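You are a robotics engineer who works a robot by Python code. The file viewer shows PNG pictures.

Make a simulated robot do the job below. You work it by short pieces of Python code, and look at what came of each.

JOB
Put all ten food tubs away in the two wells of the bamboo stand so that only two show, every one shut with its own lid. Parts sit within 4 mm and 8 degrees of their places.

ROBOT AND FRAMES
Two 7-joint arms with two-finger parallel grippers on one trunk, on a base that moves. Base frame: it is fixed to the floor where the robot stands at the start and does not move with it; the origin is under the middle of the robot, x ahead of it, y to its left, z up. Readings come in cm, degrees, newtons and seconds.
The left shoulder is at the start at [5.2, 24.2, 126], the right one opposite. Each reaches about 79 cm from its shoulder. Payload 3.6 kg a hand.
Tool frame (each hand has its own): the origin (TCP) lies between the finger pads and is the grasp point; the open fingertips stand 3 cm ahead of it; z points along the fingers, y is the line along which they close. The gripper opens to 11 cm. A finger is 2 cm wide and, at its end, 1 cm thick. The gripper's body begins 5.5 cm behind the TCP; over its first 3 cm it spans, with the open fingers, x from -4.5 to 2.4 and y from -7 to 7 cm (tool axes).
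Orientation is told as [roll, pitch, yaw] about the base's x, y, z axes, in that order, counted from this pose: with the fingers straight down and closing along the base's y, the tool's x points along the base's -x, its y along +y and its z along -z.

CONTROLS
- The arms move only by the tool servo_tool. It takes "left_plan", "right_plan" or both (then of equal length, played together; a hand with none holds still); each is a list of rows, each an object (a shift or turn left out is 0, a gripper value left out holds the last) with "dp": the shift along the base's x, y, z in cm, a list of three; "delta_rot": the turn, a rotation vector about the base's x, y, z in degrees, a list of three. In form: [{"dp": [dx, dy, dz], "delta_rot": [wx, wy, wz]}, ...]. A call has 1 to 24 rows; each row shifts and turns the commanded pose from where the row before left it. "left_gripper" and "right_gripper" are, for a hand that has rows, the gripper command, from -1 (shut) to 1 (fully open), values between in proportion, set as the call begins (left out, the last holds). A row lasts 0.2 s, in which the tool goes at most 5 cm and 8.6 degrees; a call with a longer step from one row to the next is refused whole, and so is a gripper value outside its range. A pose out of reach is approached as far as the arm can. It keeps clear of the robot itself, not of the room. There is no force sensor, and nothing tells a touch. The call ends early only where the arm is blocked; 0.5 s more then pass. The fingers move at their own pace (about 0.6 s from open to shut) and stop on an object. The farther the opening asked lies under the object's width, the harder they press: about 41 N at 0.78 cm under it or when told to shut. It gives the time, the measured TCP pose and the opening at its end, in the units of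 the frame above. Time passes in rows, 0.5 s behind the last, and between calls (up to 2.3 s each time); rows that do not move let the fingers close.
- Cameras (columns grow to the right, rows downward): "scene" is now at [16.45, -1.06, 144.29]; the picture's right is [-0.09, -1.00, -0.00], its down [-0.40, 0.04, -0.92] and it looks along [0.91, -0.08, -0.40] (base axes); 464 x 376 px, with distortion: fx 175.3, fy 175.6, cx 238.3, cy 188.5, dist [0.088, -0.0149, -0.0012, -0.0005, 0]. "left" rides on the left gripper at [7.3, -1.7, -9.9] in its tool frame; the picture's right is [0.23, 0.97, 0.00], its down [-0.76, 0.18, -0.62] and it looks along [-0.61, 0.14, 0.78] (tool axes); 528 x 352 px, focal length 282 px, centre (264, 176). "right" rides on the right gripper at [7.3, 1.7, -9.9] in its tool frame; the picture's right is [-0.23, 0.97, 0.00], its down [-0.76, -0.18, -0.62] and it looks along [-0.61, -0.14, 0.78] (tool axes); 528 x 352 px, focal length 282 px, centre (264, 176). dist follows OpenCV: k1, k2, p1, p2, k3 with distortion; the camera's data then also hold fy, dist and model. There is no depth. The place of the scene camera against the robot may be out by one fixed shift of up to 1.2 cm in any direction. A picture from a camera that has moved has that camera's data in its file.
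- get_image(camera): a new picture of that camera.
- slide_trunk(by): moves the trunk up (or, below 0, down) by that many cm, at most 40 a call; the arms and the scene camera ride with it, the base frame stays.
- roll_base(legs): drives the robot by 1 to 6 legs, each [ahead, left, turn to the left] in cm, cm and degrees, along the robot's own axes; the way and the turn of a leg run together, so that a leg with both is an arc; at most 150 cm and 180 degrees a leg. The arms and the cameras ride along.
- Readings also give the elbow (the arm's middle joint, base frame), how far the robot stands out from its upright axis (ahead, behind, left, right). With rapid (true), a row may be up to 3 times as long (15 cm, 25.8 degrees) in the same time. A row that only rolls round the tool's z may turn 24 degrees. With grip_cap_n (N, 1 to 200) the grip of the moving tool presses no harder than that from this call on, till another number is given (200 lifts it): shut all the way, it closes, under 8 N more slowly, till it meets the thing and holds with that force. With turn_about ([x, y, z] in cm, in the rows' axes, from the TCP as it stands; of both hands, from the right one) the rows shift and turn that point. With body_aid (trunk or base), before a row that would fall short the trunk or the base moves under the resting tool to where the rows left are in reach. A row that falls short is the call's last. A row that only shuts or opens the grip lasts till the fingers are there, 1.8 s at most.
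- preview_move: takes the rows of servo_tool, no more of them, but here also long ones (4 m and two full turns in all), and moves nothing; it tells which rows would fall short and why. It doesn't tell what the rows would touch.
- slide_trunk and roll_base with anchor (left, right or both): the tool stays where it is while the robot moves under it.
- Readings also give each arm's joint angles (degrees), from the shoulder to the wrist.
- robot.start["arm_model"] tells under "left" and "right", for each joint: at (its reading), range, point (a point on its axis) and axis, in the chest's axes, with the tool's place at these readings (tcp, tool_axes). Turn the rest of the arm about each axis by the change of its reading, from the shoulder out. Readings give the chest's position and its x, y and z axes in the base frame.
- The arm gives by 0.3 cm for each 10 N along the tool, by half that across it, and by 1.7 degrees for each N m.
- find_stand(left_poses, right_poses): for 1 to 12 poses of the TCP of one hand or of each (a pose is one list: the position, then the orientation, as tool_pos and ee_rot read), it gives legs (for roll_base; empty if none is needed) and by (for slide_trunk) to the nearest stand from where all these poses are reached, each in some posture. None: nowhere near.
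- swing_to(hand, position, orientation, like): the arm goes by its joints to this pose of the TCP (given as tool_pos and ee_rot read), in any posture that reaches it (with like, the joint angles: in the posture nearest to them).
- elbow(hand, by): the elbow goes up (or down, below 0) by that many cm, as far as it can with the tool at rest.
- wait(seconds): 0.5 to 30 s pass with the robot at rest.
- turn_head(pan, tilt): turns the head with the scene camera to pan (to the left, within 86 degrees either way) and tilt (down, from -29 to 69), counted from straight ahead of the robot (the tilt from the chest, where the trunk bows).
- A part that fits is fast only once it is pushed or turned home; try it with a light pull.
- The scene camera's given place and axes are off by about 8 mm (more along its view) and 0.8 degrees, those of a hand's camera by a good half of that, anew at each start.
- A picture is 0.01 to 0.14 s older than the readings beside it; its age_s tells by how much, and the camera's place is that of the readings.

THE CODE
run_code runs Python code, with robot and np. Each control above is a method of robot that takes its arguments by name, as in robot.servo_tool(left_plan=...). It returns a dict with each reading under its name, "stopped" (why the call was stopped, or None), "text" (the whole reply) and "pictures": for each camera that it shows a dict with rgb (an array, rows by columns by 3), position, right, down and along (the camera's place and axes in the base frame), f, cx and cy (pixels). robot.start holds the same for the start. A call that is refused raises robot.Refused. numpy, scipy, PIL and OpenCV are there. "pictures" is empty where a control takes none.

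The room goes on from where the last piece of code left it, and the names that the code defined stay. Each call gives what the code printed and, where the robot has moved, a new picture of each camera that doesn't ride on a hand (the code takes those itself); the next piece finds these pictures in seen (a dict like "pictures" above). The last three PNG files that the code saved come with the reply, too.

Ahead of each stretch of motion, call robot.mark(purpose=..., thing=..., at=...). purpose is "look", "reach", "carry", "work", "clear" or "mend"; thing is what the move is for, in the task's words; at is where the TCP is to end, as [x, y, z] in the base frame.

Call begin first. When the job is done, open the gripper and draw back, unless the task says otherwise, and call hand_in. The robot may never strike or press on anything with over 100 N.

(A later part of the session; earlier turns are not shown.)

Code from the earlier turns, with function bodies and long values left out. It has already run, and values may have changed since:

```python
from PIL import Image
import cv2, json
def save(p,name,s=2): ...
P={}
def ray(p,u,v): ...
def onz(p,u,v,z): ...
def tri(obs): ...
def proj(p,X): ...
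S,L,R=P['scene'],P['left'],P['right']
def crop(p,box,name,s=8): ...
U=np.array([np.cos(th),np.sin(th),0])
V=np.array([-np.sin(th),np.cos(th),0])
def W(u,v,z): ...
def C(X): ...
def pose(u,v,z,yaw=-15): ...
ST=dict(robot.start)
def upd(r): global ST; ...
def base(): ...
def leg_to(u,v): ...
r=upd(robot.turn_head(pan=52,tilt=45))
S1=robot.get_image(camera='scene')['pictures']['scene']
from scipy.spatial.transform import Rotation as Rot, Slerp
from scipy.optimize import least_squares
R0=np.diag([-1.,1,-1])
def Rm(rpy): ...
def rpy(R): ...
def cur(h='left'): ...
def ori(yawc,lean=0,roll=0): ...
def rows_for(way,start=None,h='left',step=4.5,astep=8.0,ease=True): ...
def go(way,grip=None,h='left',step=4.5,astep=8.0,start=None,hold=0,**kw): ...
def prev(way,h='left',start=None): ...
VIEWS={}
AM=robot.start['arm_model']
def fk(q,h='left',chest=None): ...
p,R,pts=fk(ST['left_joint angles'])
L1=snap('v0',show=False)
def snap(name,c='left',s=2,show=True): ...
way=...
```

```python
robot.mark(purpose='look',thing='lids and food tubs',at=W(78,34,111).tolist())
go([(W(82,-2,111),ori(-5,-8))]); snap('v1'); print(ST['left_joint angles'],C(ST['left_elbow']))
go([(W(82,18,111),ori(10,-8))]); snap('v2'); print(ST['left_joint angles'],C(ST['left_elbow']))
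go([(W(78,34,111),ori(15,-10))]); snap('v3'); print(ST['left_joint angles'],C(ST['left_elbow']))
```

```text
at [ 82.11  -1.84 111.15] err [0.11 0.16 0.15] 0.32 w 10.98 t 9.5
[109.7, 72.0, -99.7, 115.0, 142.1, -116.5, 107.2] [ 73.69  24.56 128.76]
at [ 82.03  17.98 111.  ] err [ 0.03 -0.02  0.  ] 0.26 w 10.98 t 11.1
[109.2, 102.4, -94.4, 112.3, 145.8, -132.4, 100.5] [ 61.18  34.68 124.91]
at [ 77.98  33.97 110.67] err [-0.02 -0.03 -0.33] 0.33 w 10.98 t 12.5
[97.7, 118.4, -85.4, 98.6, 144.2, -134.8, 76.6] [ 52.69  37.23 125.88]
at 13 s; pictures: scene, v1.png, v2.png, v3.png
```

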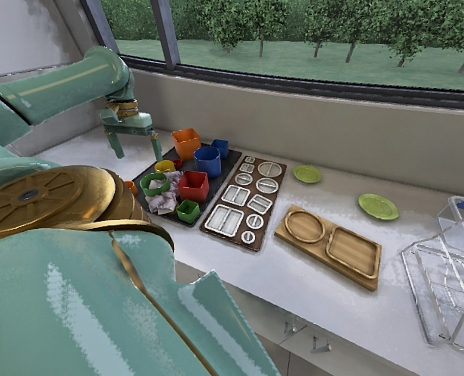

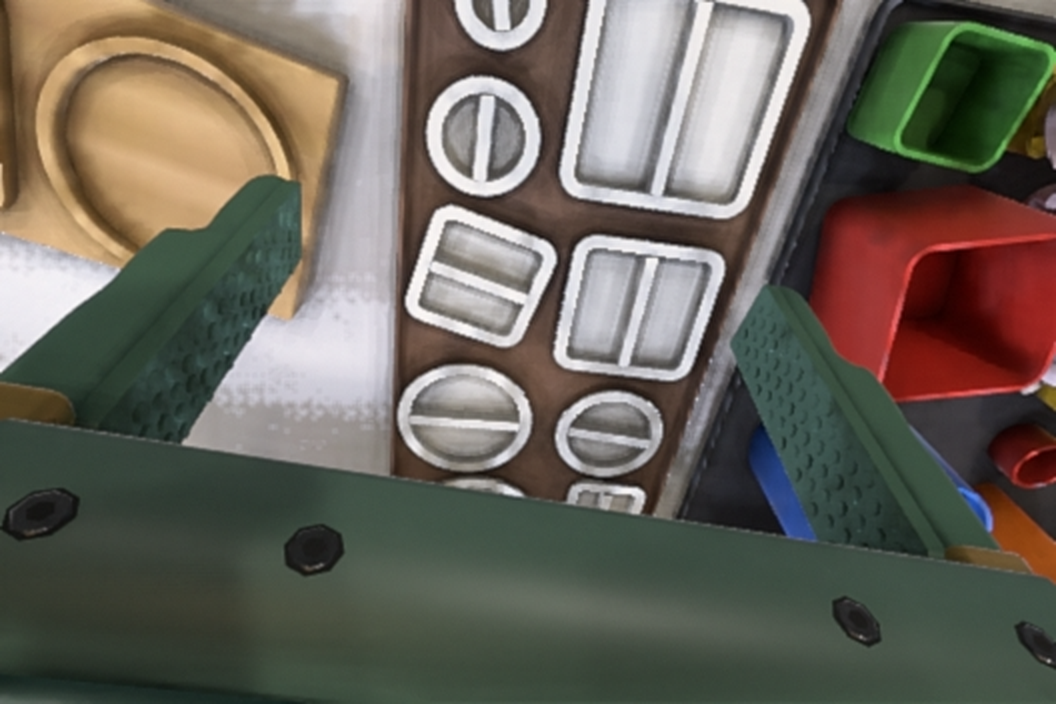

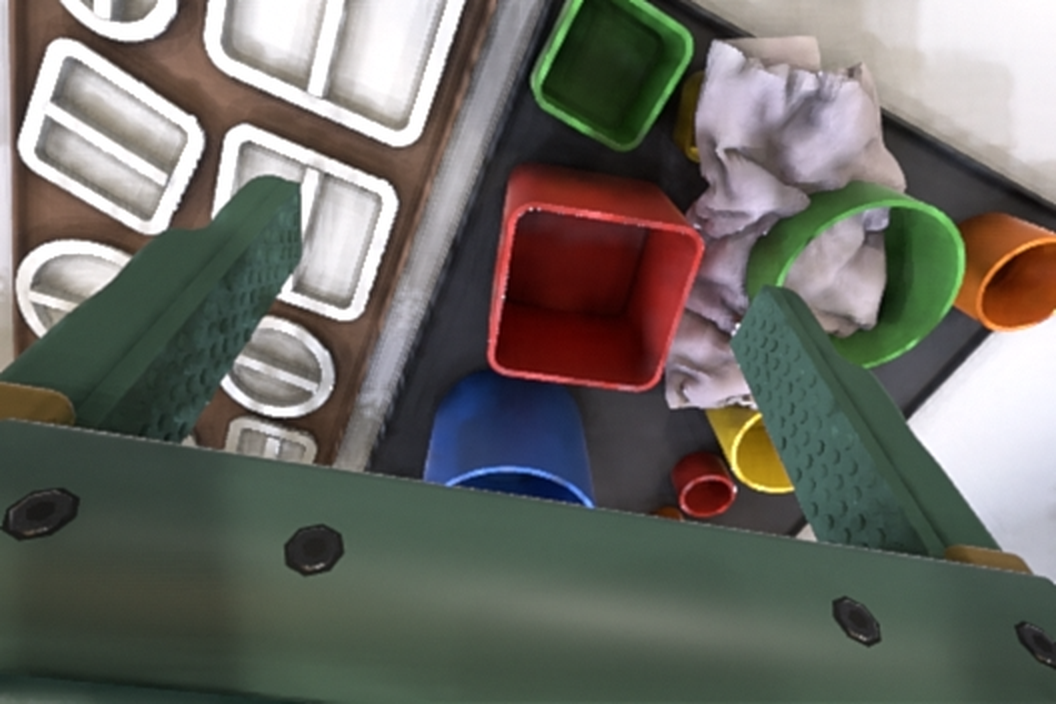

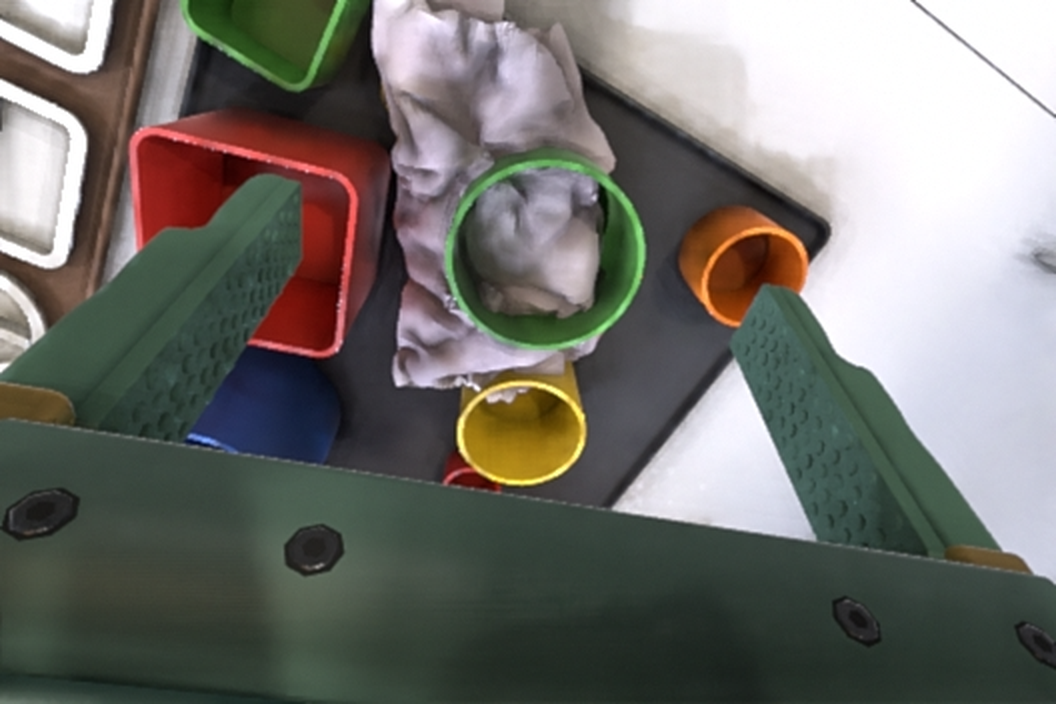

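```python
S2=snap('s2','scene',show=False)
crop(S2,(120,115,300,255),'a.png',7)
crop(VIEWS['v2'],(310,0,500,270),'b.png',4)
crop(VIEWS['v3'],(160,0,340,250),'c.png',4)
```

```text
at 13 s; pictures: a.png, b.png, c.png
```

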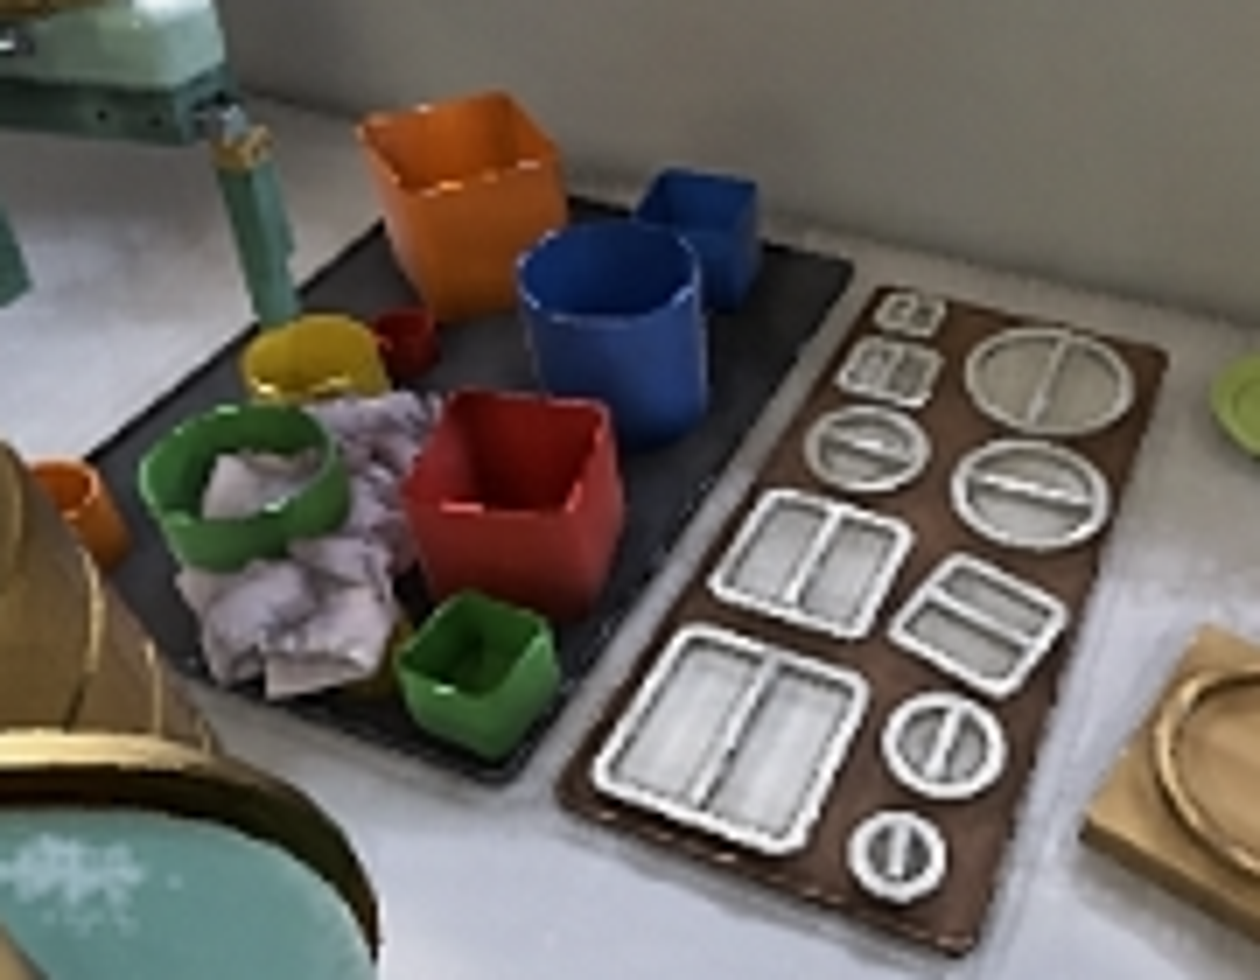

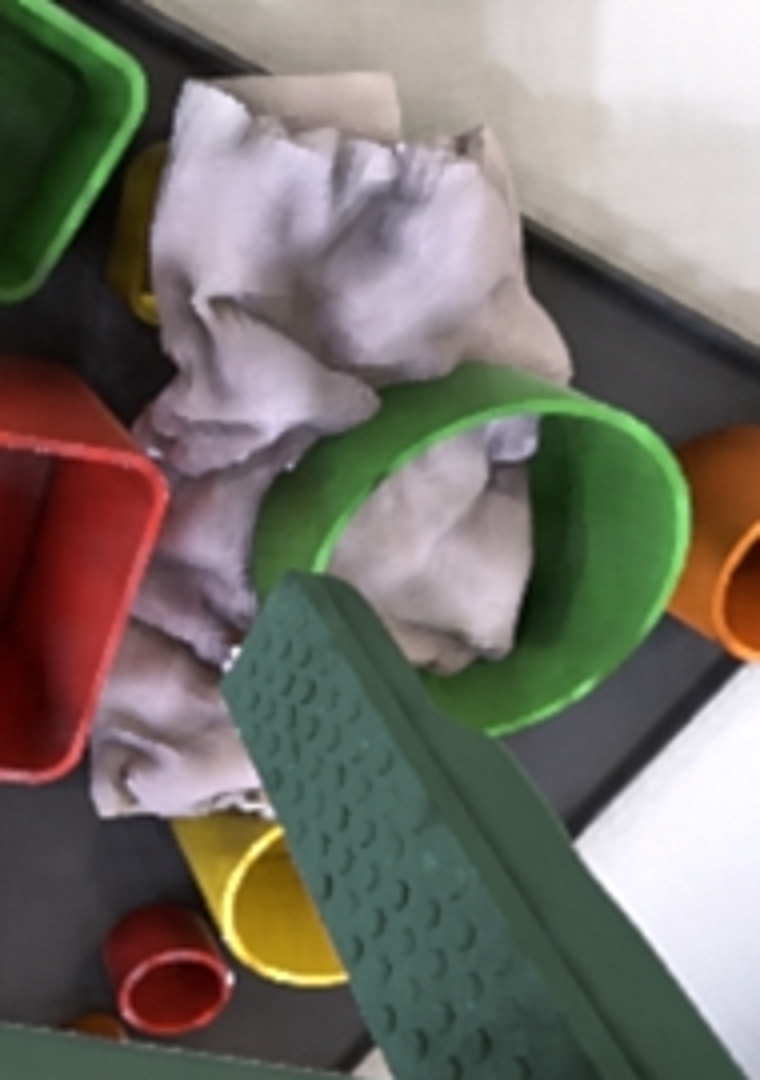

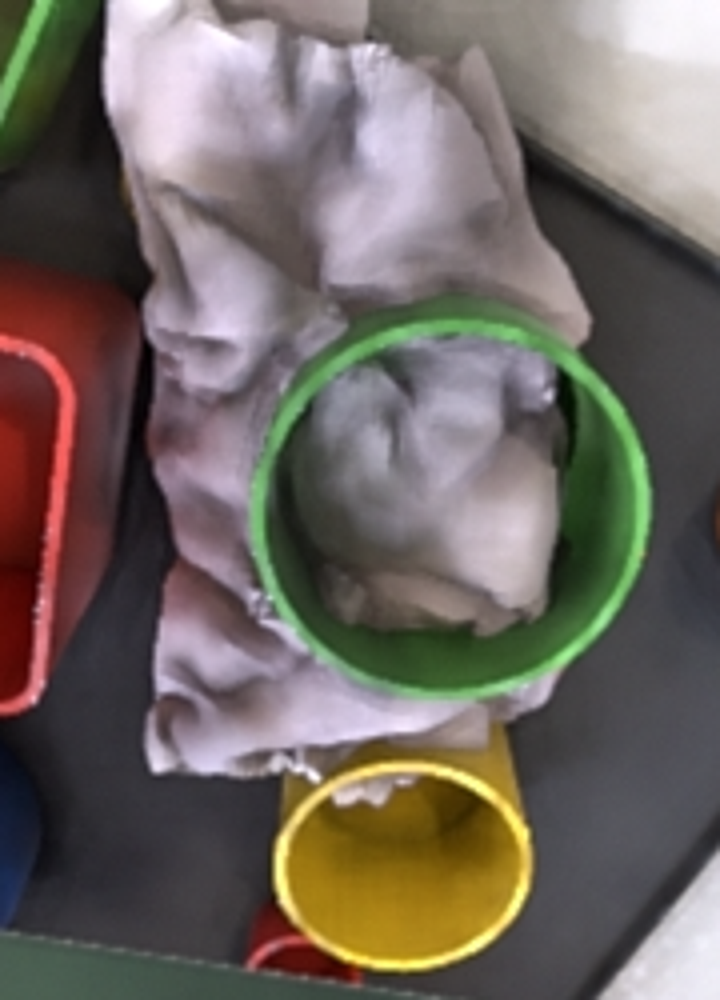

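```python
Vw=VIEWS
def T(*obs):
    X,e=tri([(Vw[n],u/2,v/2) for n,u,v in obs]); return C(X),e
print('R2',T(('v0',898,43),('v1',483,136)))
print('S3',T(('v0',898,163),('v1',480,277),('v2',111,136)))
print('R4',T(('v0',884,289),('v1',465,418)))
print('R3',T(('v0',1020,258),('v1',609,433),('v2',275,367)))
print('S4',T(('v1',639,308),('v2',305,222)))
print('green sq',T(('v1',975,96),('v2',611,62)))
print('red r',T(('v1',1035,468),('v2',707,496)))
print('green r',T(('v2',862,280),('v3',545,252)))
print('or r',T(('v2',1035,283),('v3',755,277)))
print('yel r',T(('v2',775,452),('v3',522,433)))
print('red sq',T(('v2',595,297),('v3',245,240)))
p=Vw['v3']
for X in [(1,-5.5,3),(-1,-5.5,3),(1,5.5,3),(-1,5.5,3),(0,0,0),(0,0,3)]:
    print(X,2*proj(p,p['tp']+p['tR']@np.array(X)))
for n in ['v0','v1','v2','v3']:
    p=Vw[n]; print(p['tR'].T@(p['position']-p['tp']), p['tR'].T@p['right'],p['tR'].T@p['along'])
crop(Vw['v3'],(80,70,200,190),'a.png',8);crop(Vw['v3'],(340,120,460,240),'b.png',8)
crop(Vw['v1'],(190,0,420,260),'c.png',5)
```

```text
R2 (array([82.21, -3.73, 88.41]), [0.09, 0.09])
S3 (array([90.74, -2.92, 88.06]), [0.19, 0.17, 0.26])
R4 (array([102.02,  -3.12,  88.46]), [0.01, 0.01])
R3 (array([102.97,   8.17,  87.36]), [0.05, 0.05, 0.11])
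S4 (array([91.77,  7.91, 87.42]), [0.23, 0.23])
green sq (array([76.36, 20.51, 91.82]), [0.02, 0.02])
red r (array([101.4 ,  42.88,  88.76]), [0.14, 0.14])
green r (array([80.23, 36.89, 94.87]), [0.03, 0.03])
or r (array([76.8 , 48.85, 92.09]), [0.03, 0.03])
yel r (array([93.21, 42.47, 91.5 ]), [0.44, 0.44])
red sq (array([86.09, 24.04, 95.5 ]), [0.17, 0.17])
(1, -5.5, 3) [[310.81 191.35]]
(-1, -5.5, 3) [[311.35 264.05]]
(1, 5.5, 3) [[740.77 282.32]]
(-1, 5.5, 3) [[708.72 341.09]]
(0, 0, 0) [[528.69 343.96]]
(0, 0, 3) [[528.56 273.29]]
[ 7.3  -1.52 -9.79] [ 0.23  0.97 -0.  ] [-0.61  0.14  0.78]
[ 7.32 -1.71 -9.82] [0.23 0.97 0.  ] [-0.61  0.14  0.78]
[ 7.32 -1.68 -9.79] [ 0.23  0.97 -0.  ] [-0.61  0.14  0.78]
[ 7.35 -1.73 -9.74] [ 0.23  0.97 -0.  ] [-0.61  0.14  0.78]
at 13 s; pictures: a.png, b.png, c.png
```

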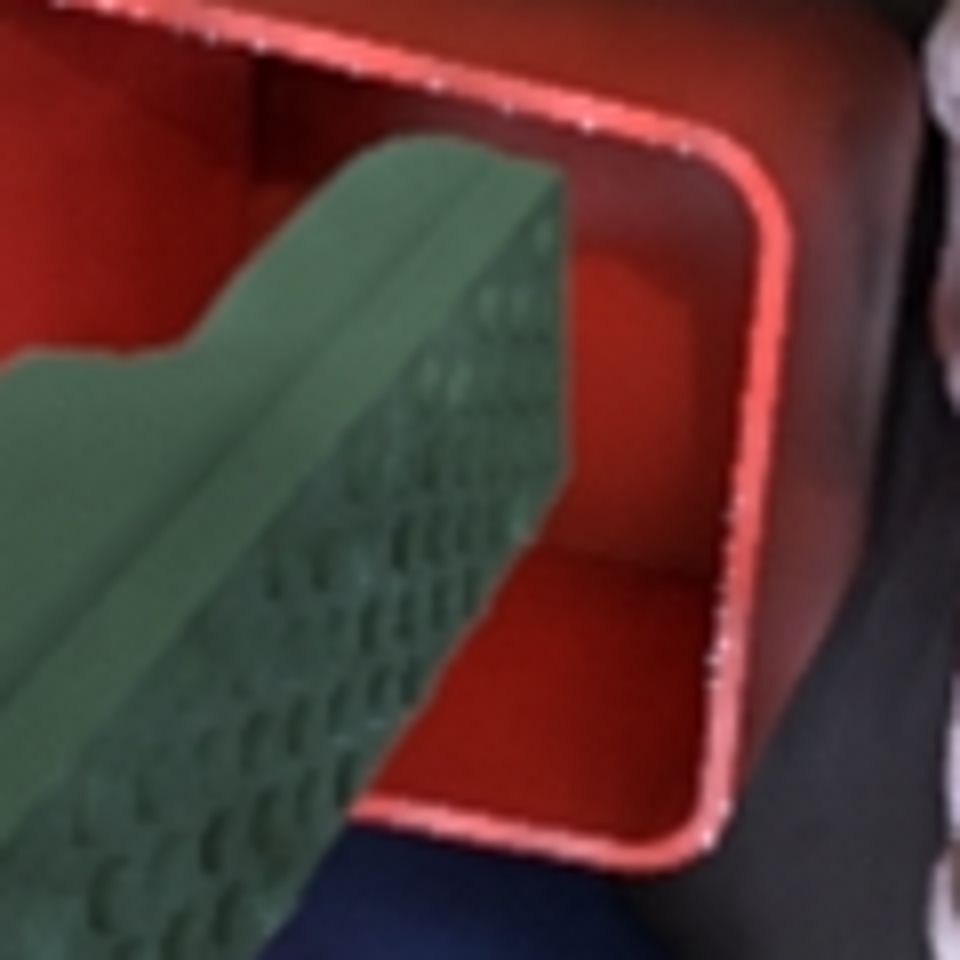

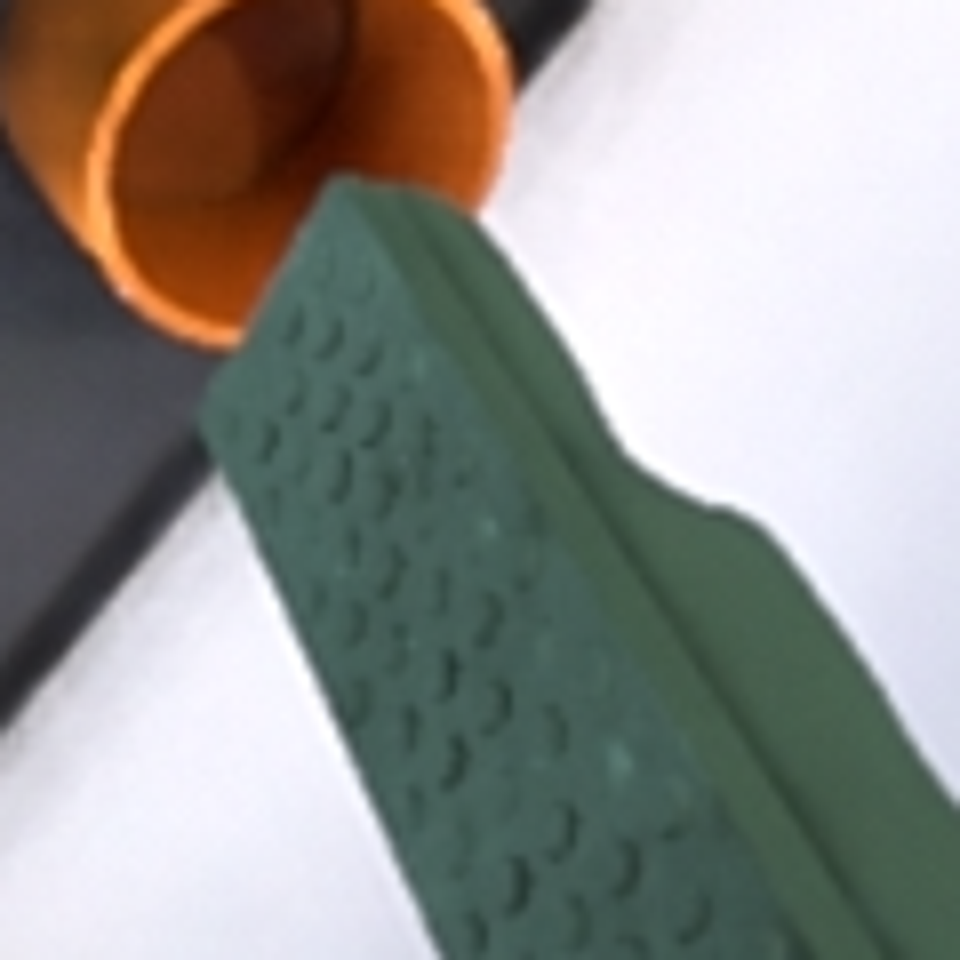

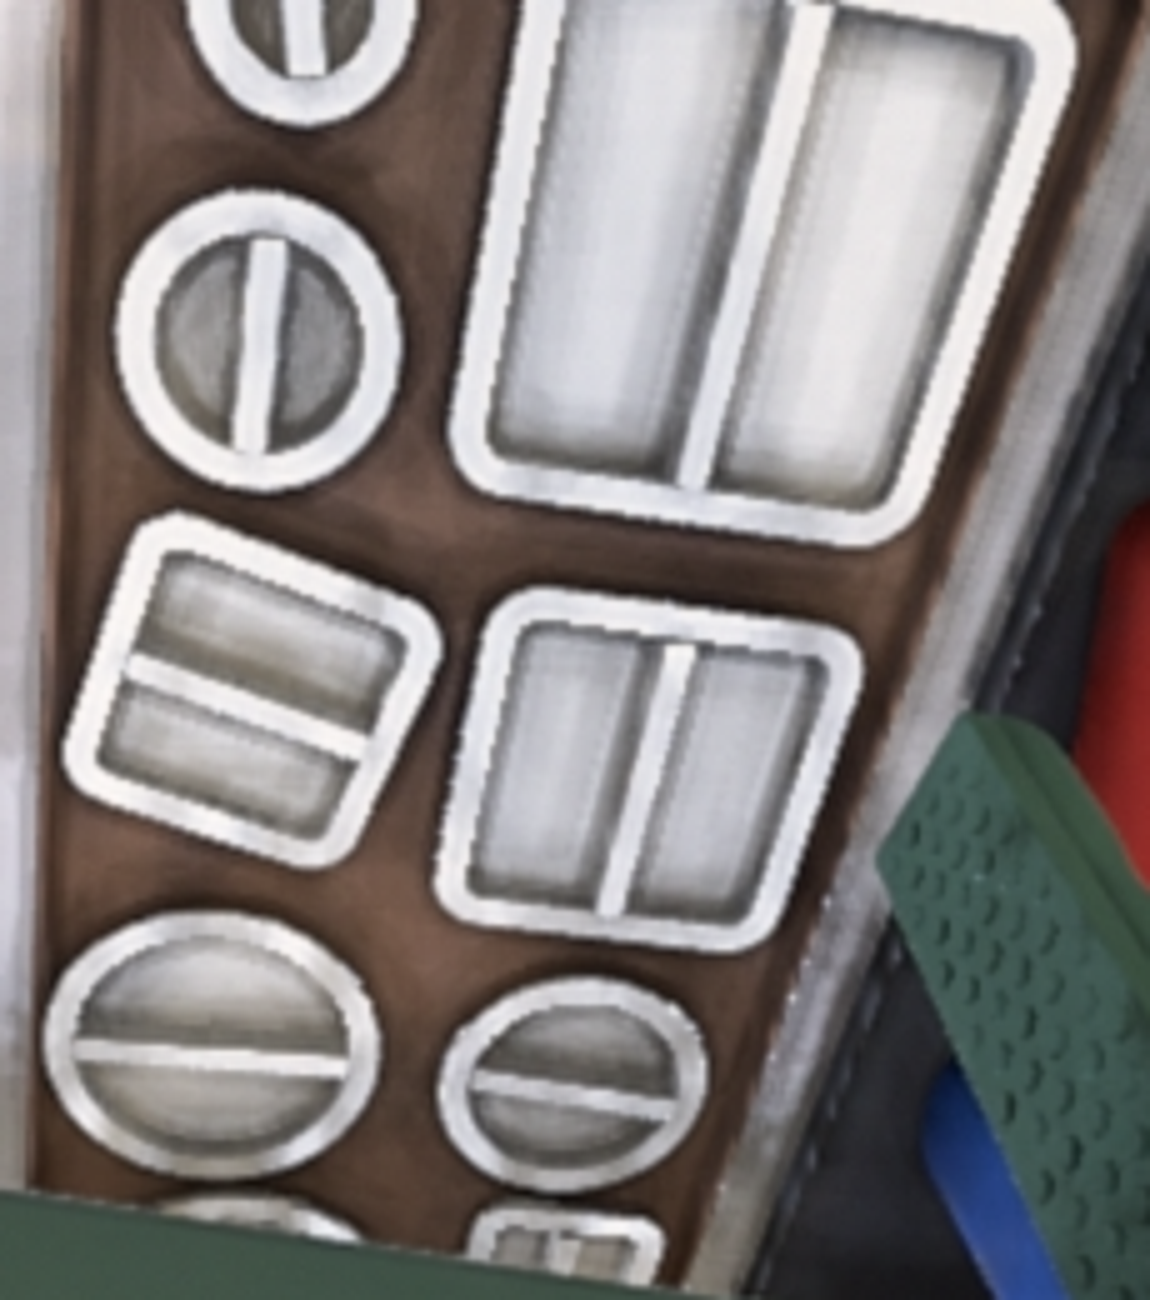

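```python
from scipy.ndimage import map_coordinates, gaussian_filter
CAL=np.zeros(6)   # shift and turn of the left camera in its own axes
NOMp=np.array([7.3,-1.7,-9.8]); 
def camof(p,cal=None):
    cal=CAL if cal is None else cal
    Rc=np.stack([p['right'],p['down'],p['along']],1); u_,_,vt=np.linalg.svd(Rc); Rc=u_@vt
    return np.array(p['position'])+Rc@cal[:3], Rc@Rot.from_rotvec(np.radians(cal[3:])).as_matrix()
def pj(p,X,cal=None):
    o,Rc=camof(p,cal); Y=(np.atleast_2d(X)-o)@Rc
    return np.stack([282*Y[:,0]/Y[:,2]+264,282*Y[:,1]/Y[:,2]+176],1)
MW=np.stack([U,V,[0,0,1]],1)
def cw(Xc): return np.atleast_2d(Xc)@MW.T
def cray(p,u,v):
    o,Rc=camof(p); d=Rc@np.array([(u-264)/282,(v-176)/282,1]); return o,d/np.linalg.norm(d)
def conz(n,u,v,z,s=2):
    o,d=cray(VIEWS[n],u/s,v/s); return C(o+d*(z-o[2])/d[2])
def ctri(*obs,s=2):
    A=np.zeros((3,3));b=np.zeros(3);R=[]
    for n,u,v in obs:
        o,d=cray(VIEWS[n],u/s,v/s);M=np.eye(3)-np.outer(d,d);A+=M;b+=M@o;R.append((o,M))
    X=np.linalg.solve(A,b); return C(X),[round(float(np.linalg.norm(M@(X-o))),2) for o,M in R]
def outline(kind,h,rc=0.8,n=64):
    # 2D points and outward normals
    if kind=='R':
        a=np.arange(n)*2*np.pi/n; N=np.stack([np.cos(a),np.sin(a)],1); return N*h,N
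    Pn=[];Nn=[];m=n//4-4
    for k in range(4):
        c,s=np.cos(k*np.pi/2),np.sin(k*np.pi/2);Q=np.array([[c,-s],[s,c]])
        t=np.linspace(-1,1,m)*(h-rc)
        pp=np.stack([np.full(m,h),t],1);nn=np.tile([1.,0],(m,1))
        a=np.radians([18,36,54,72]);n2=np.stack([np.cos(a),np.sin(a)],1)
        pp=np.vstack([pp,(h-rc)+rc*n2]);nn=np.vstack([nn,n2])
        Pn.append(pp@Q.T);Nn.append(nn@Q.T)
    return np.vstack(Pn),np.vstack(Nn)
def place2(o,P2,N2,z):
    a=np.radians(o.get('yaw',0));Q=np.array([[np.cos(a),-np.sin(a)],[np.sin(a),np.cos(a)]])
    X=np.c_[P2@Q.T+[o['u'],o['v']],np.broadcast_to(z,len(P2))];N=np.c_[N2@Q.T,np.zeros(len(P2))]
    return cw(X),cw(N)
def curves(o,p):
    # list of (points, normals, mode)
    k=o['kind']
    if o['type']=='tub':
        P2,N2=outline(k,o['h'],o.get('rc',0.8)); X,N=place2(o,P2,N2,o['z']); return [(X,N,'ridge')]
    if o['type']=='lid':
        out=[]
        P2,N2=outline(k,o['h'],o.get('rc',1.0)); X,N=place2(o,P2,N2,o['z'])
        face=((np.array(p['position'])-X)*N).sum(1)>0; X=X.copy(); X[face,2]-=o.get('t',0.2); out.append((X,N,'fall'))
        P2,N2=outline(k,o['h']-o['fw'],max(o.get('rc',1.0)-o['fw'],0.3)); X,N=place2(o,P2,N2,o['z']); out.append((X,N,'rise'))
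        return out
def gmask(p):
    m=np.zeros((352,528),np.uint8)
    cv2.fillPoly(m,[np.array([[0,205],[528,283],[528,352],[0,352]])],1)
    w=p['w']/2
    for s in(-1,1):
        for (y0,y1,z0,z1,xx) in[(w,w+1.05,-1,3,1.05),(w,w+2.1,-6,0.6,1.2)]:
            X=np.array([[x,s*y,z] for x in(-xx,xx) for y in(y0,y1) for z in(z0,z1)])
            q=pj(p,p['tp']+X@p['tR'].T,FCAL); cv2.fillConvexPoly(m,cv2.convexHull(q.round().astype(np.int32)),1)
    return cv2.dilate(m,np.ones((7,7),np.uint8))
FING=[((1,-5.49,3),(151.0,91.0)),((-1,-5.49,3),(151.6,129.8)),((1,5.49,3),(382.3,141.5)),((-1,5.49,3),(364.8,171.5))]
def fres(cal,names=('v1','v2','v3')):
    return np.mean([pj(VIEWS[n],VIEWS[n]['tp']+np.array([f[0] for f in FING])@VIEWS[n]['tR'].T,cal)-np.array([f[1] for f in FING]) for n in names],0).ravel()
sol=least_squares(lambda c:np.r_[fres(c)/0.7,c[:3]/0.6,c[3:]/0.5],np.zeros(6));FCAL=sol.x;print(FCAL,fres(FCAL))
CAL=FCAL.copy()
print('R2',ctri(('v0',898,43),('v1',483,136)))
print('S3',ctri(('v0',898,163),('v1',480,277),('v2',111,136)))
print('R4',ctri(('v0',884,289),('v1',465,418)))
print('R3',ctri(('v0',1020,258),('v1',609,433),('v2',275,367)))
print('S4',ctri(('v1',639,308),('v2',305,222)))
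print('green sq',ctri(('v1',975,96),('v2',611,62)))
print('red r',ctri(('v1',1035,468),('v2',707,496)))
print('green r',ctri(('v2',862,280),('v3',545,252)))
print('or r',ctri(('v2',1035,283),('v3',755,277)))
print('yel r',ctri(('v2',775,452),('v3',522,433)))
print('red sq',ctri(('v2',595,297),('v3',245,240)))
for nm,pts in dict(R2=[('v1',427,136),('v1',540,136)],R1=[('v1',457,8),('v1',545,8)],R4=[('v1',398,418),('v1',532,418)],R3=[('v1',555,433),('v1',663,433)],S3=[('v1',440,200),('v1',560,250),('v1',512,352),('v1',401,305)],S4=[('v1',580,233),('v1',729,250),('v1',687,385),('v1',550,367)],S5=[('v1',556,200),('v1',742,224),('v1',818,0)]).items():
    print(nm,[conz(*q,87.2)[:2] for q in pts])
```

```text
[-0.2  -0.18  1.07 -0.13 -0.09 -0.16] [ 0.1  -0.3   0.14  0.45  0.22 -0.73 -0.53  0.65]
R2 (array([82.83, -3.93, 86.9 ]), [0.11, 0.11])
S3 (array([91.43, -3.14, 86.68]), [0.16, 0.12, 0.22])
R4 (array([102.95,  -3.28,  86.95]), [0.0, 0.0])
R3 (array([103.81,   8.1 ,  85.96]), [0.04, 0.08, 0.05])
S4 (array([92.41,  7.82, 86.17]), [0.2, 0.2])
green sq (array([76.85, 20.51, 90.51]), [0.0, 0.0])
red r (array([102.1 ,  43.14,  87.44]), [0.09, 0.09])
green r (array([80.72, 36.93, 93.74]), [0.03, 0.03])
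or r (array([77.28, 48.95, 90.9 ]), [0.03, 0.03])
yel r (array([93.76, 42.55, 90.39]), [0.43, 0.43])
red sq (array([86.62, 24.03, 94.44]), [0.16, 0.16])
R2 [array([83.08, -7.02]), array([82.23, -0.7 ])]
R1 [array([76.69, -5.81]), array([76.07, -1.37])]
R4 [array([103.34,  -8.21]), array([102.16,   1.7 ])]
R3 [array([103.38,   3.66]), array([102.41,  11.93])]
S3 [array([86.62, -6.08]), array([88.8 ,  1.57]), array([96.61, -0.5 ]), array([93.91, -8.21])]
S4 [array([87.54,  2.62]), array([87.42, 12.24]), array([97.83, 12.51]), array([97.51,  2.33])]
S5 [array([85.71,  0.8 ]), array([85.67, 12.5 ]), array([73.78, 12.45])]
at 13 s; pictures: none, as the robot has not moved
```

```python
OB={
 'r1':dict(type='tub',kind='R',u=102.1,v=43.1,z=87.4,h=2.0),
 'r2':dict(type='tub',kind='R',u=77.3,v=48.9,z=90.5,h=2.9),
 'r3':dict(type='tub',kind='R',u=93.8,v=42.5,z=91,h=3.8),
 'r4':dict(type='tub',kind='R',u=80.7,v=36.9,z=93.7,h=4.7),
 's2':dict(type='tub',kind='S',u=76.85,v=20.5,z=90.5,h=2.9,yaw=-10,rc=0.8),
 's4':dict(type='tub',kind='S',u=86.6,v=24.0,z=94.4,h=4.7,yaw=10,rc=0.8),
 'R1':dict(type='lid',kind='R',u=76.8,v=-3.7,z=86.6,h=2.3,fw=0.8),
 'R2':dict(type='lid',kind='R',u=82.9,v=-3.9,z=86.6,h=3.2,fw=0.8),
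 'R3':dict(type='lid',kind='R',u=103.5,v=8.0,z=86.6,h=4.2,fw=0.8),
 'R4':dict(type='lid',kind='R',u=103,v=-3.3,z=86.6,h=5.1,fw=0.8),
 'S3':dict(type='lid',kind='S',u=91.6,v=-3.3,z=86.6,h=4.0,fw=0.8,yaw=-16,rc=1.0),
 'S4':dict(type='lid',kind='S',u=92.6,v=7.5,z=86.6,h=5.0,fw=0.8,yaw=0,rc=1.0),
 'S5':dict(type='lid',kind='S',u=80,v=6.7,z=86.6,h=6.0,fw=0.8,yaw=0,rc=1.0),
}
def feat(p,o):
    key='f_'+o['type']
    if key not in p:
        a=p['rgb'].astype(float)
        p[key]=gaussian_filter(a.min(2) if o['type']=='lid' else a.sum(2)/3,0.6)
    if 'mask' not in p: p['mask']=gmask(p)
    return p[key]
def edges(o,p,rad):
    F=feat(p,o); out=[]; ts=np.arange(-rad-4,rad+4.01,0.25)
    for ci,(X,N,mode) in enumerate(curves(o,p)):
        oo,Rc=camof(p)
        if (((X-oo)@Rc)[:,2]<3).any(): continue
        q=pj(p,X); t=pj(p,X+0.05*np.cross([0,0,1],N))-q; n=np.stack([t[:,1],-t[:,0]],1); n/=np.linalg.norm(n,axis=1)[:,None]
        n*=np.sign(((pj(p,X+0.05*N)-q)*n).sum(1))[:,None]
        for i in range(len(X)):
            if not(3<q[i,0]<525 and 3<q[i,1]<349) or p['mask'][int(q[i,1]),int(q[i,0])]: continue
            s=q[i]+ts[:,None]*n[i]; pr=map_coordinates(F,[s[:,1]-.5,s[:,0]-.5],order=1,mode='nearest')
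            if mode=='ridge':
                wpx=np.linalg.norm(pj(p,X[i]+0.25*N[i])[0]-q[i]); k=int(np.clip(round(wpx*4),6,16))
                g=np.minimum(pr-np.roll(pr,k),pr-np.roll(pr,-k))*0.6+0.2*(2*pr-np.roll(pr,k)-np.roll(pr,-k))
                ok=np.abs(ts)<=rad; j=np.argmax(np.where(ok,g*(1-0.3*(ts/rad)**2),-1e9))
                if g[j]<5 or abs(ts[j])>=rad: continue
                # centre between the two flanks
                d=np.gradient(pr); a0=max(j-k,0); a=a0+np.argmax(d[a0:j+1]); b=j+np.argmin(d[j:j+k+1])
                tt=(ts[a]+ts[b])/2
            else:
                g=(np.roll(pr,-3)-np.roll(pr,3))*(1 if mode=='rise' else -1)
                ok=np.abs(ts)<=rad; j=np.argmax(np.where(ok,g*(1-0.3*(ts/rad)**2),-1e9))
                if g[j]<12 or abs(ts[j])>=rad: continue
                w=np.clip(g[j-3:j+4]-0.7*g[j],0,None); tt=(ts[j-3:j+4]*w).sum()/w.sum()
            out.append((ci,i,*(q[i]+tt*n[i]),*n[i]))
    return np.array(out).reshape(-1,6)
def eres(o,p,E,cal=None):
    if len(E)==0: return np.zeros(0)
    cs=curves(o,p); X=np.zeros((len(E),3))
    for ci,c in enumerate(cs):
        m=E[:,0]==ci; X[m]=c[0][E[m,1].astype(int)]
    return ((pj(p,X,cal)-E[:,2:4])*E[:,4:6]).sum(1)
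SIG=dict(u=2,v=2,z=1.5,h=0.5,yaw=20,fw=0.2,rc=0.3)
def fit(name,views,free=None,rads=(8,5,3,2),verbose=True):
    o=OB[name]; free=[k for k in (free or SIG) if k in o]; x0=np.array([o[k] for k in free]); sg=np.array([SIG[k] for k in free])
    for rad in rads:
        Es={n:edges(o,VIEWS[n],rad) for n in views}
        def f(x):
            oo=dict(o,**dict(zip(free,x))); return np.concatenate([eres(oo,VIEWS[n],Es[n]) for n in views]+[(x-x0)/sg])
        s=least_squares(f,[o[k] for k in free],loss='cauchy',f_scale=max(0.5,rad/4)); o.update({k:float(x) for k,x in zip(free,s.x)})
    if verbose: print(name,{k:round(v,2) for k,v in o.items() if k in SIG},{n:(len(Es[n]),round(float(np.median(np.abs(eres(o,VIEWS[n],Es[n])))),2)) for n in views if len(Es[n])})
    return o
def overlay(n,names=None,s=2,fn=None,box=None):
    p=VIEWS[n]; im=cv2.resize(p['rgb'],None,fx=s,fy=s,interpolation=cv2.INTER_CUBIC)
    oo,Rc=camof(p)
    for k in names or OB:
        for X,N,m in curves(OB[k],p):
            if (((X-oo)@Rc)[:,2]<3).any(): continue
            for q in pj(p,X)*s-0.5: 
                if abs(q).max()<9000: cv2.circle(im,(int(q[0]*16),int(q[1]*16)),20,(255,0,255) if OB[k]['type']=='lid' else (0,255,255),-1,cv2.LINE_AA,4)
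    if box: im=im[box[1]*s:box[3]*s,box[0]*s:box[2]*s]
    Image.fromarray(im).save(fn or n+'.png')
USE={'r1':['v1','v2'],'r2':['v2','v3'],'r3':['v2','v3'],'r4':['v2','v3'],'s2':['v1','v2','v3'],'s4':['v1','v2','v3'],'R1':['v1'],'R2':['v0','v1','v2'],'R3':['v0','v1','v2'],'R4':['v0','v1','v2'],'S3':['v0','v1','v2'],'S4':['v0','v1','v2','v3'],'S5':['v0','v1','v2','v3']}
for k,vs in USE.items(): fit(k,vs,free=None if k!='R1' else ['u','v','h'])
for n in ['v1','v2','v3']: overlay(n)
```

```text
r1 {'u': 101.26, 'v': 42.34, 'z': 88.48, 'h': 2.05} {'v1': (37, 0.13), 'v2': (44, 0.11)}
r2 {'u': 77.48, 'v': 49.27, 'z': 90.59, 'h': 2.96} {'v2': (29, 0.4), 'v3': (44, 0.29)}
r3 {'u': 92.16, 'v': 41.73, 'z': 92.35, 'h': 3.84} {'v2': (21, 0.83), 'v3': (56, 0.1)}
r4 {'u': 81.04, 'v': 37.09, 'z': 94.37, 'h': 4.71} {'v2': (24, 0.84), 'v3': (51, 0.27)}
s2 {'u': 77.12, 'v': 20.77, 'z': 90.25, 'h': 2.95, 'yaw': -4.75, 'rc': 0.94} {'v1': (60, 0.11), 'v2': (52, 0.19), 'v3': (30, 1.23)}
s4 {'u': 87.38, 'v': 24.16, 'z': 94.31, 'h': 4.75, 'yaw': 13.45, 'rc': 1.16} {'v1': (29, 0.21), 'v2': (62, 0.16), 'v3': (43, 1.18)}
R1 {'u': 75.96, 'v': -3.66, 'z': 86.6, 'h': 2.34, 'fw': 0.8} {'v1': (58, 0.23)}
R2 {'u': 82.95, 'v': -3.84, 'z': 86.63, 'h': 3.28, 'fw': 0.85} {'v0': (95, 0.24), 'v1': (127, 0.14), 'v2': (37, 1.06)}
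R3 {'u': 103.62, 'v': 8.08, 'z': 86.66, 'h': 4.19, 'fw': 0.87} {'v0': (84, 0.32), 'v1': (126, 0.22), 'v2': (78, 0.66)}
R4 {'u': 103.43, 'v': -3.23, 'z': 86.81, 'h': 5.05, 'fw': 0.84} {'v0': (111, 0.18), 'v1': (125, 0.18), 'v2': (8, 0.72)}
S3 {'u': 91.93, 'v': -3.14, 'z': 86.47, 'h': 4.16, 'fw': 0.83, 'yaw': -14.61, 'rc': 1.34} {'v0': (127, 0.39), 'v1': (127, 0.39), 'v2': (101, 0.72)}
S4 {'u': 92.9, 'v': 7.71, 'z': 86.46, 'h': 5.09, 'fw': 0.83, 'yaw': -0.37, 'rc': 1.53} {'v0': (61, 0.64), 'v1': (127, 0.35), 'v2': (90, 0.28), 'v3': (47, 0.9)}
S5 {'u': 79.67, 'v': 6.92, 'z': 86.36, 'h': 6.0, 'fw': 0.85, 'yaw': -0.35, 'rc': 1.69} {'v0': (22, 0.73), 'v1': (95, 0.19), 'v2': (61, 0.29), 'v3': (23, 1.06)}
at 13 s; pictures: v1.png, v2.png, v3.png
```

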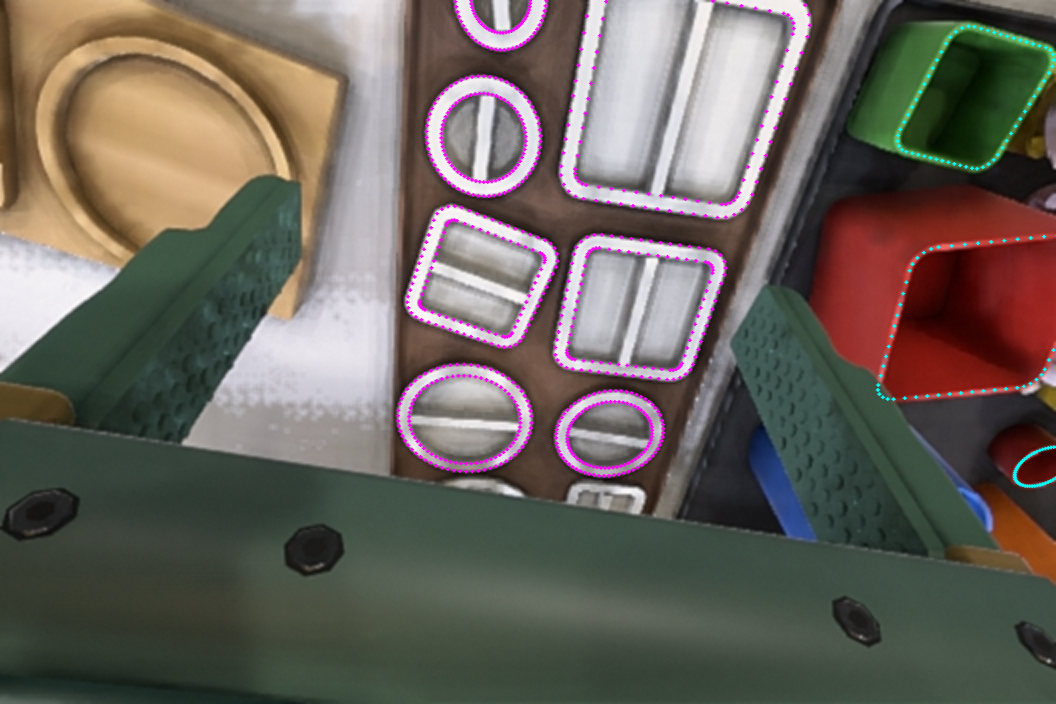

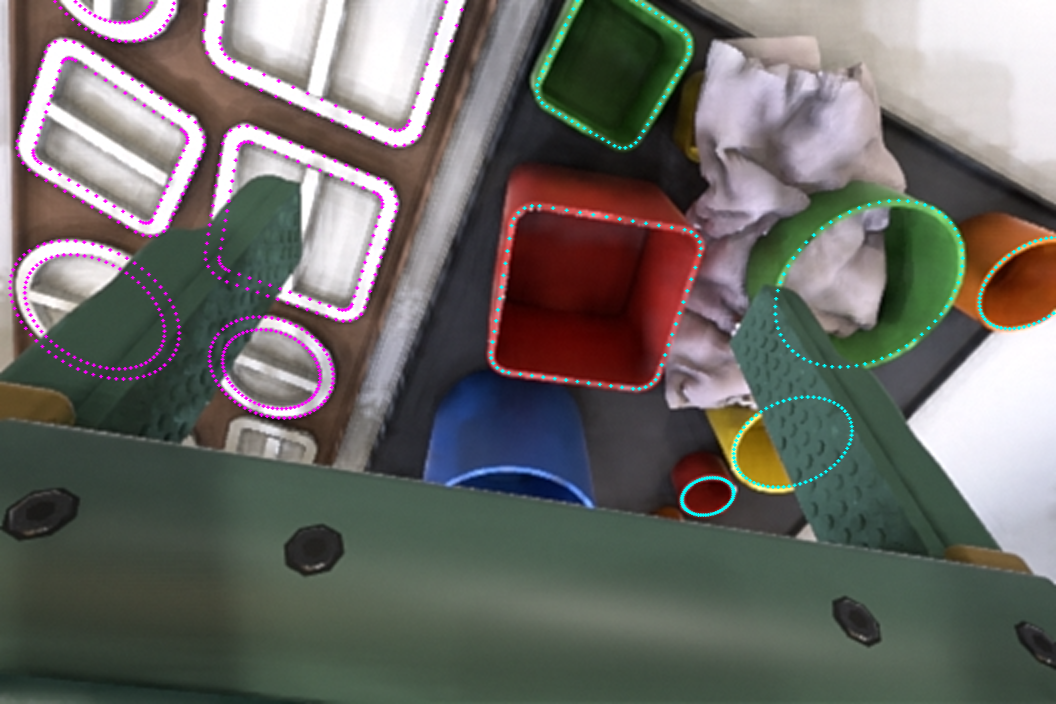

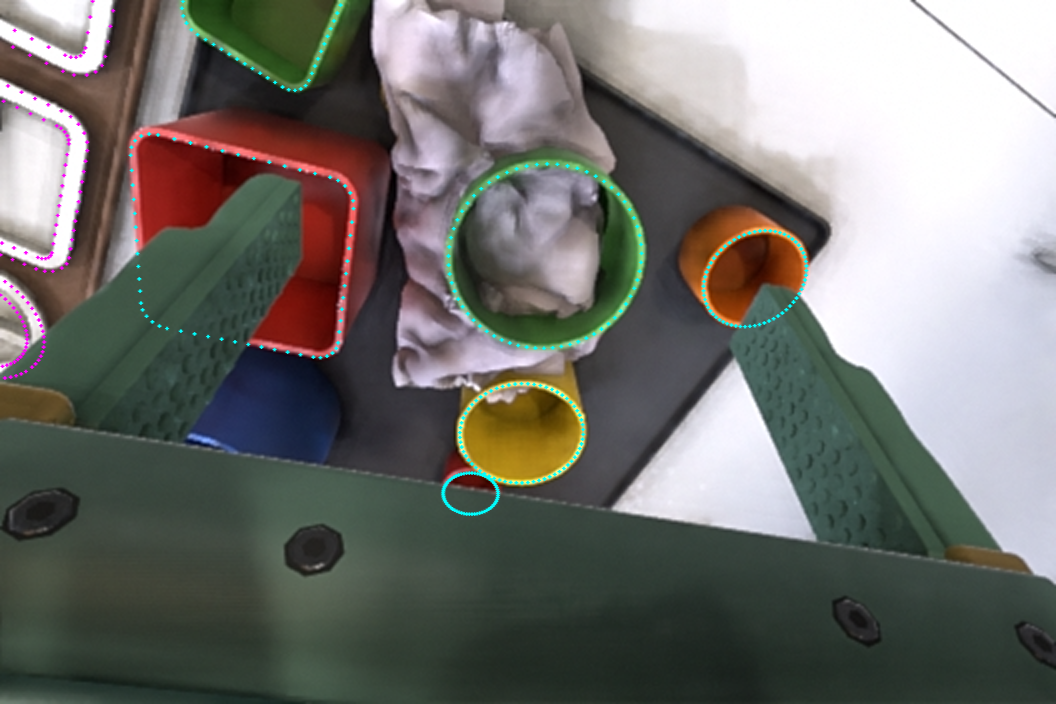

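```python
def ortho(n,u0,v0,z,half=7,s=50,grid=True):
    # picture of the plane z, u up, v to the left
    p=VIEWS[n]; g=(np.arange(int(2*half*s))+.5)/s-half
    vv,uu=np.meshgrid(v0-g,u0-g); q=pj(p,cw(np.c_[uu.ravel(),vv.ravel(),np.full(uu.size,z)])).astype(np.float32)-.5
    im=cv2.remap(p['rgb'],q[:,0].reshape(uu.shape),q[:,1].reshape(uu.shape),cv2.INTER_CUBIC)
    if grid:
        for k in range(-int(half),int(half)+1):
            for j in range(-int(half),int(half)+1):
                cv2.circle(im,(int((half+k)*s),int((half+j)*s)),3 if k==j==0 else 1,(255,0,0),-1)
    cv2.putText(im,n,(5,20),0,0.7,(0,0,255),2)
    return im
def mont(ims,fn,cols=3):
    while len(ims)%cols: ims=ims+[np.zeros_like(ims[0])]
    Image.fromarray(np.vstack([np.hstack(ims[i:i+cols]) for i in range(0,len(ims),cols)])).save(fn)
mont([ortho(n,OB[k]['u'],OB[k]['v'],86.55,5.5,40) for k in ['R2','S4','S3'] for n in ['v0','v1','v2']],'a.png')
for n in ['v0','v1','v2','v3']: print(n,C(camof(VIEWS[n])[0]))
```

```text
v0 [ 68.93 -25.03 128.54]
v1 [ 76.5   -3.1  120.88]
v2 [ 76.97  15.3  120.71]
v3 [ 73.49  30.83 120.5 ]
at 13 s; pictures: a.png
```

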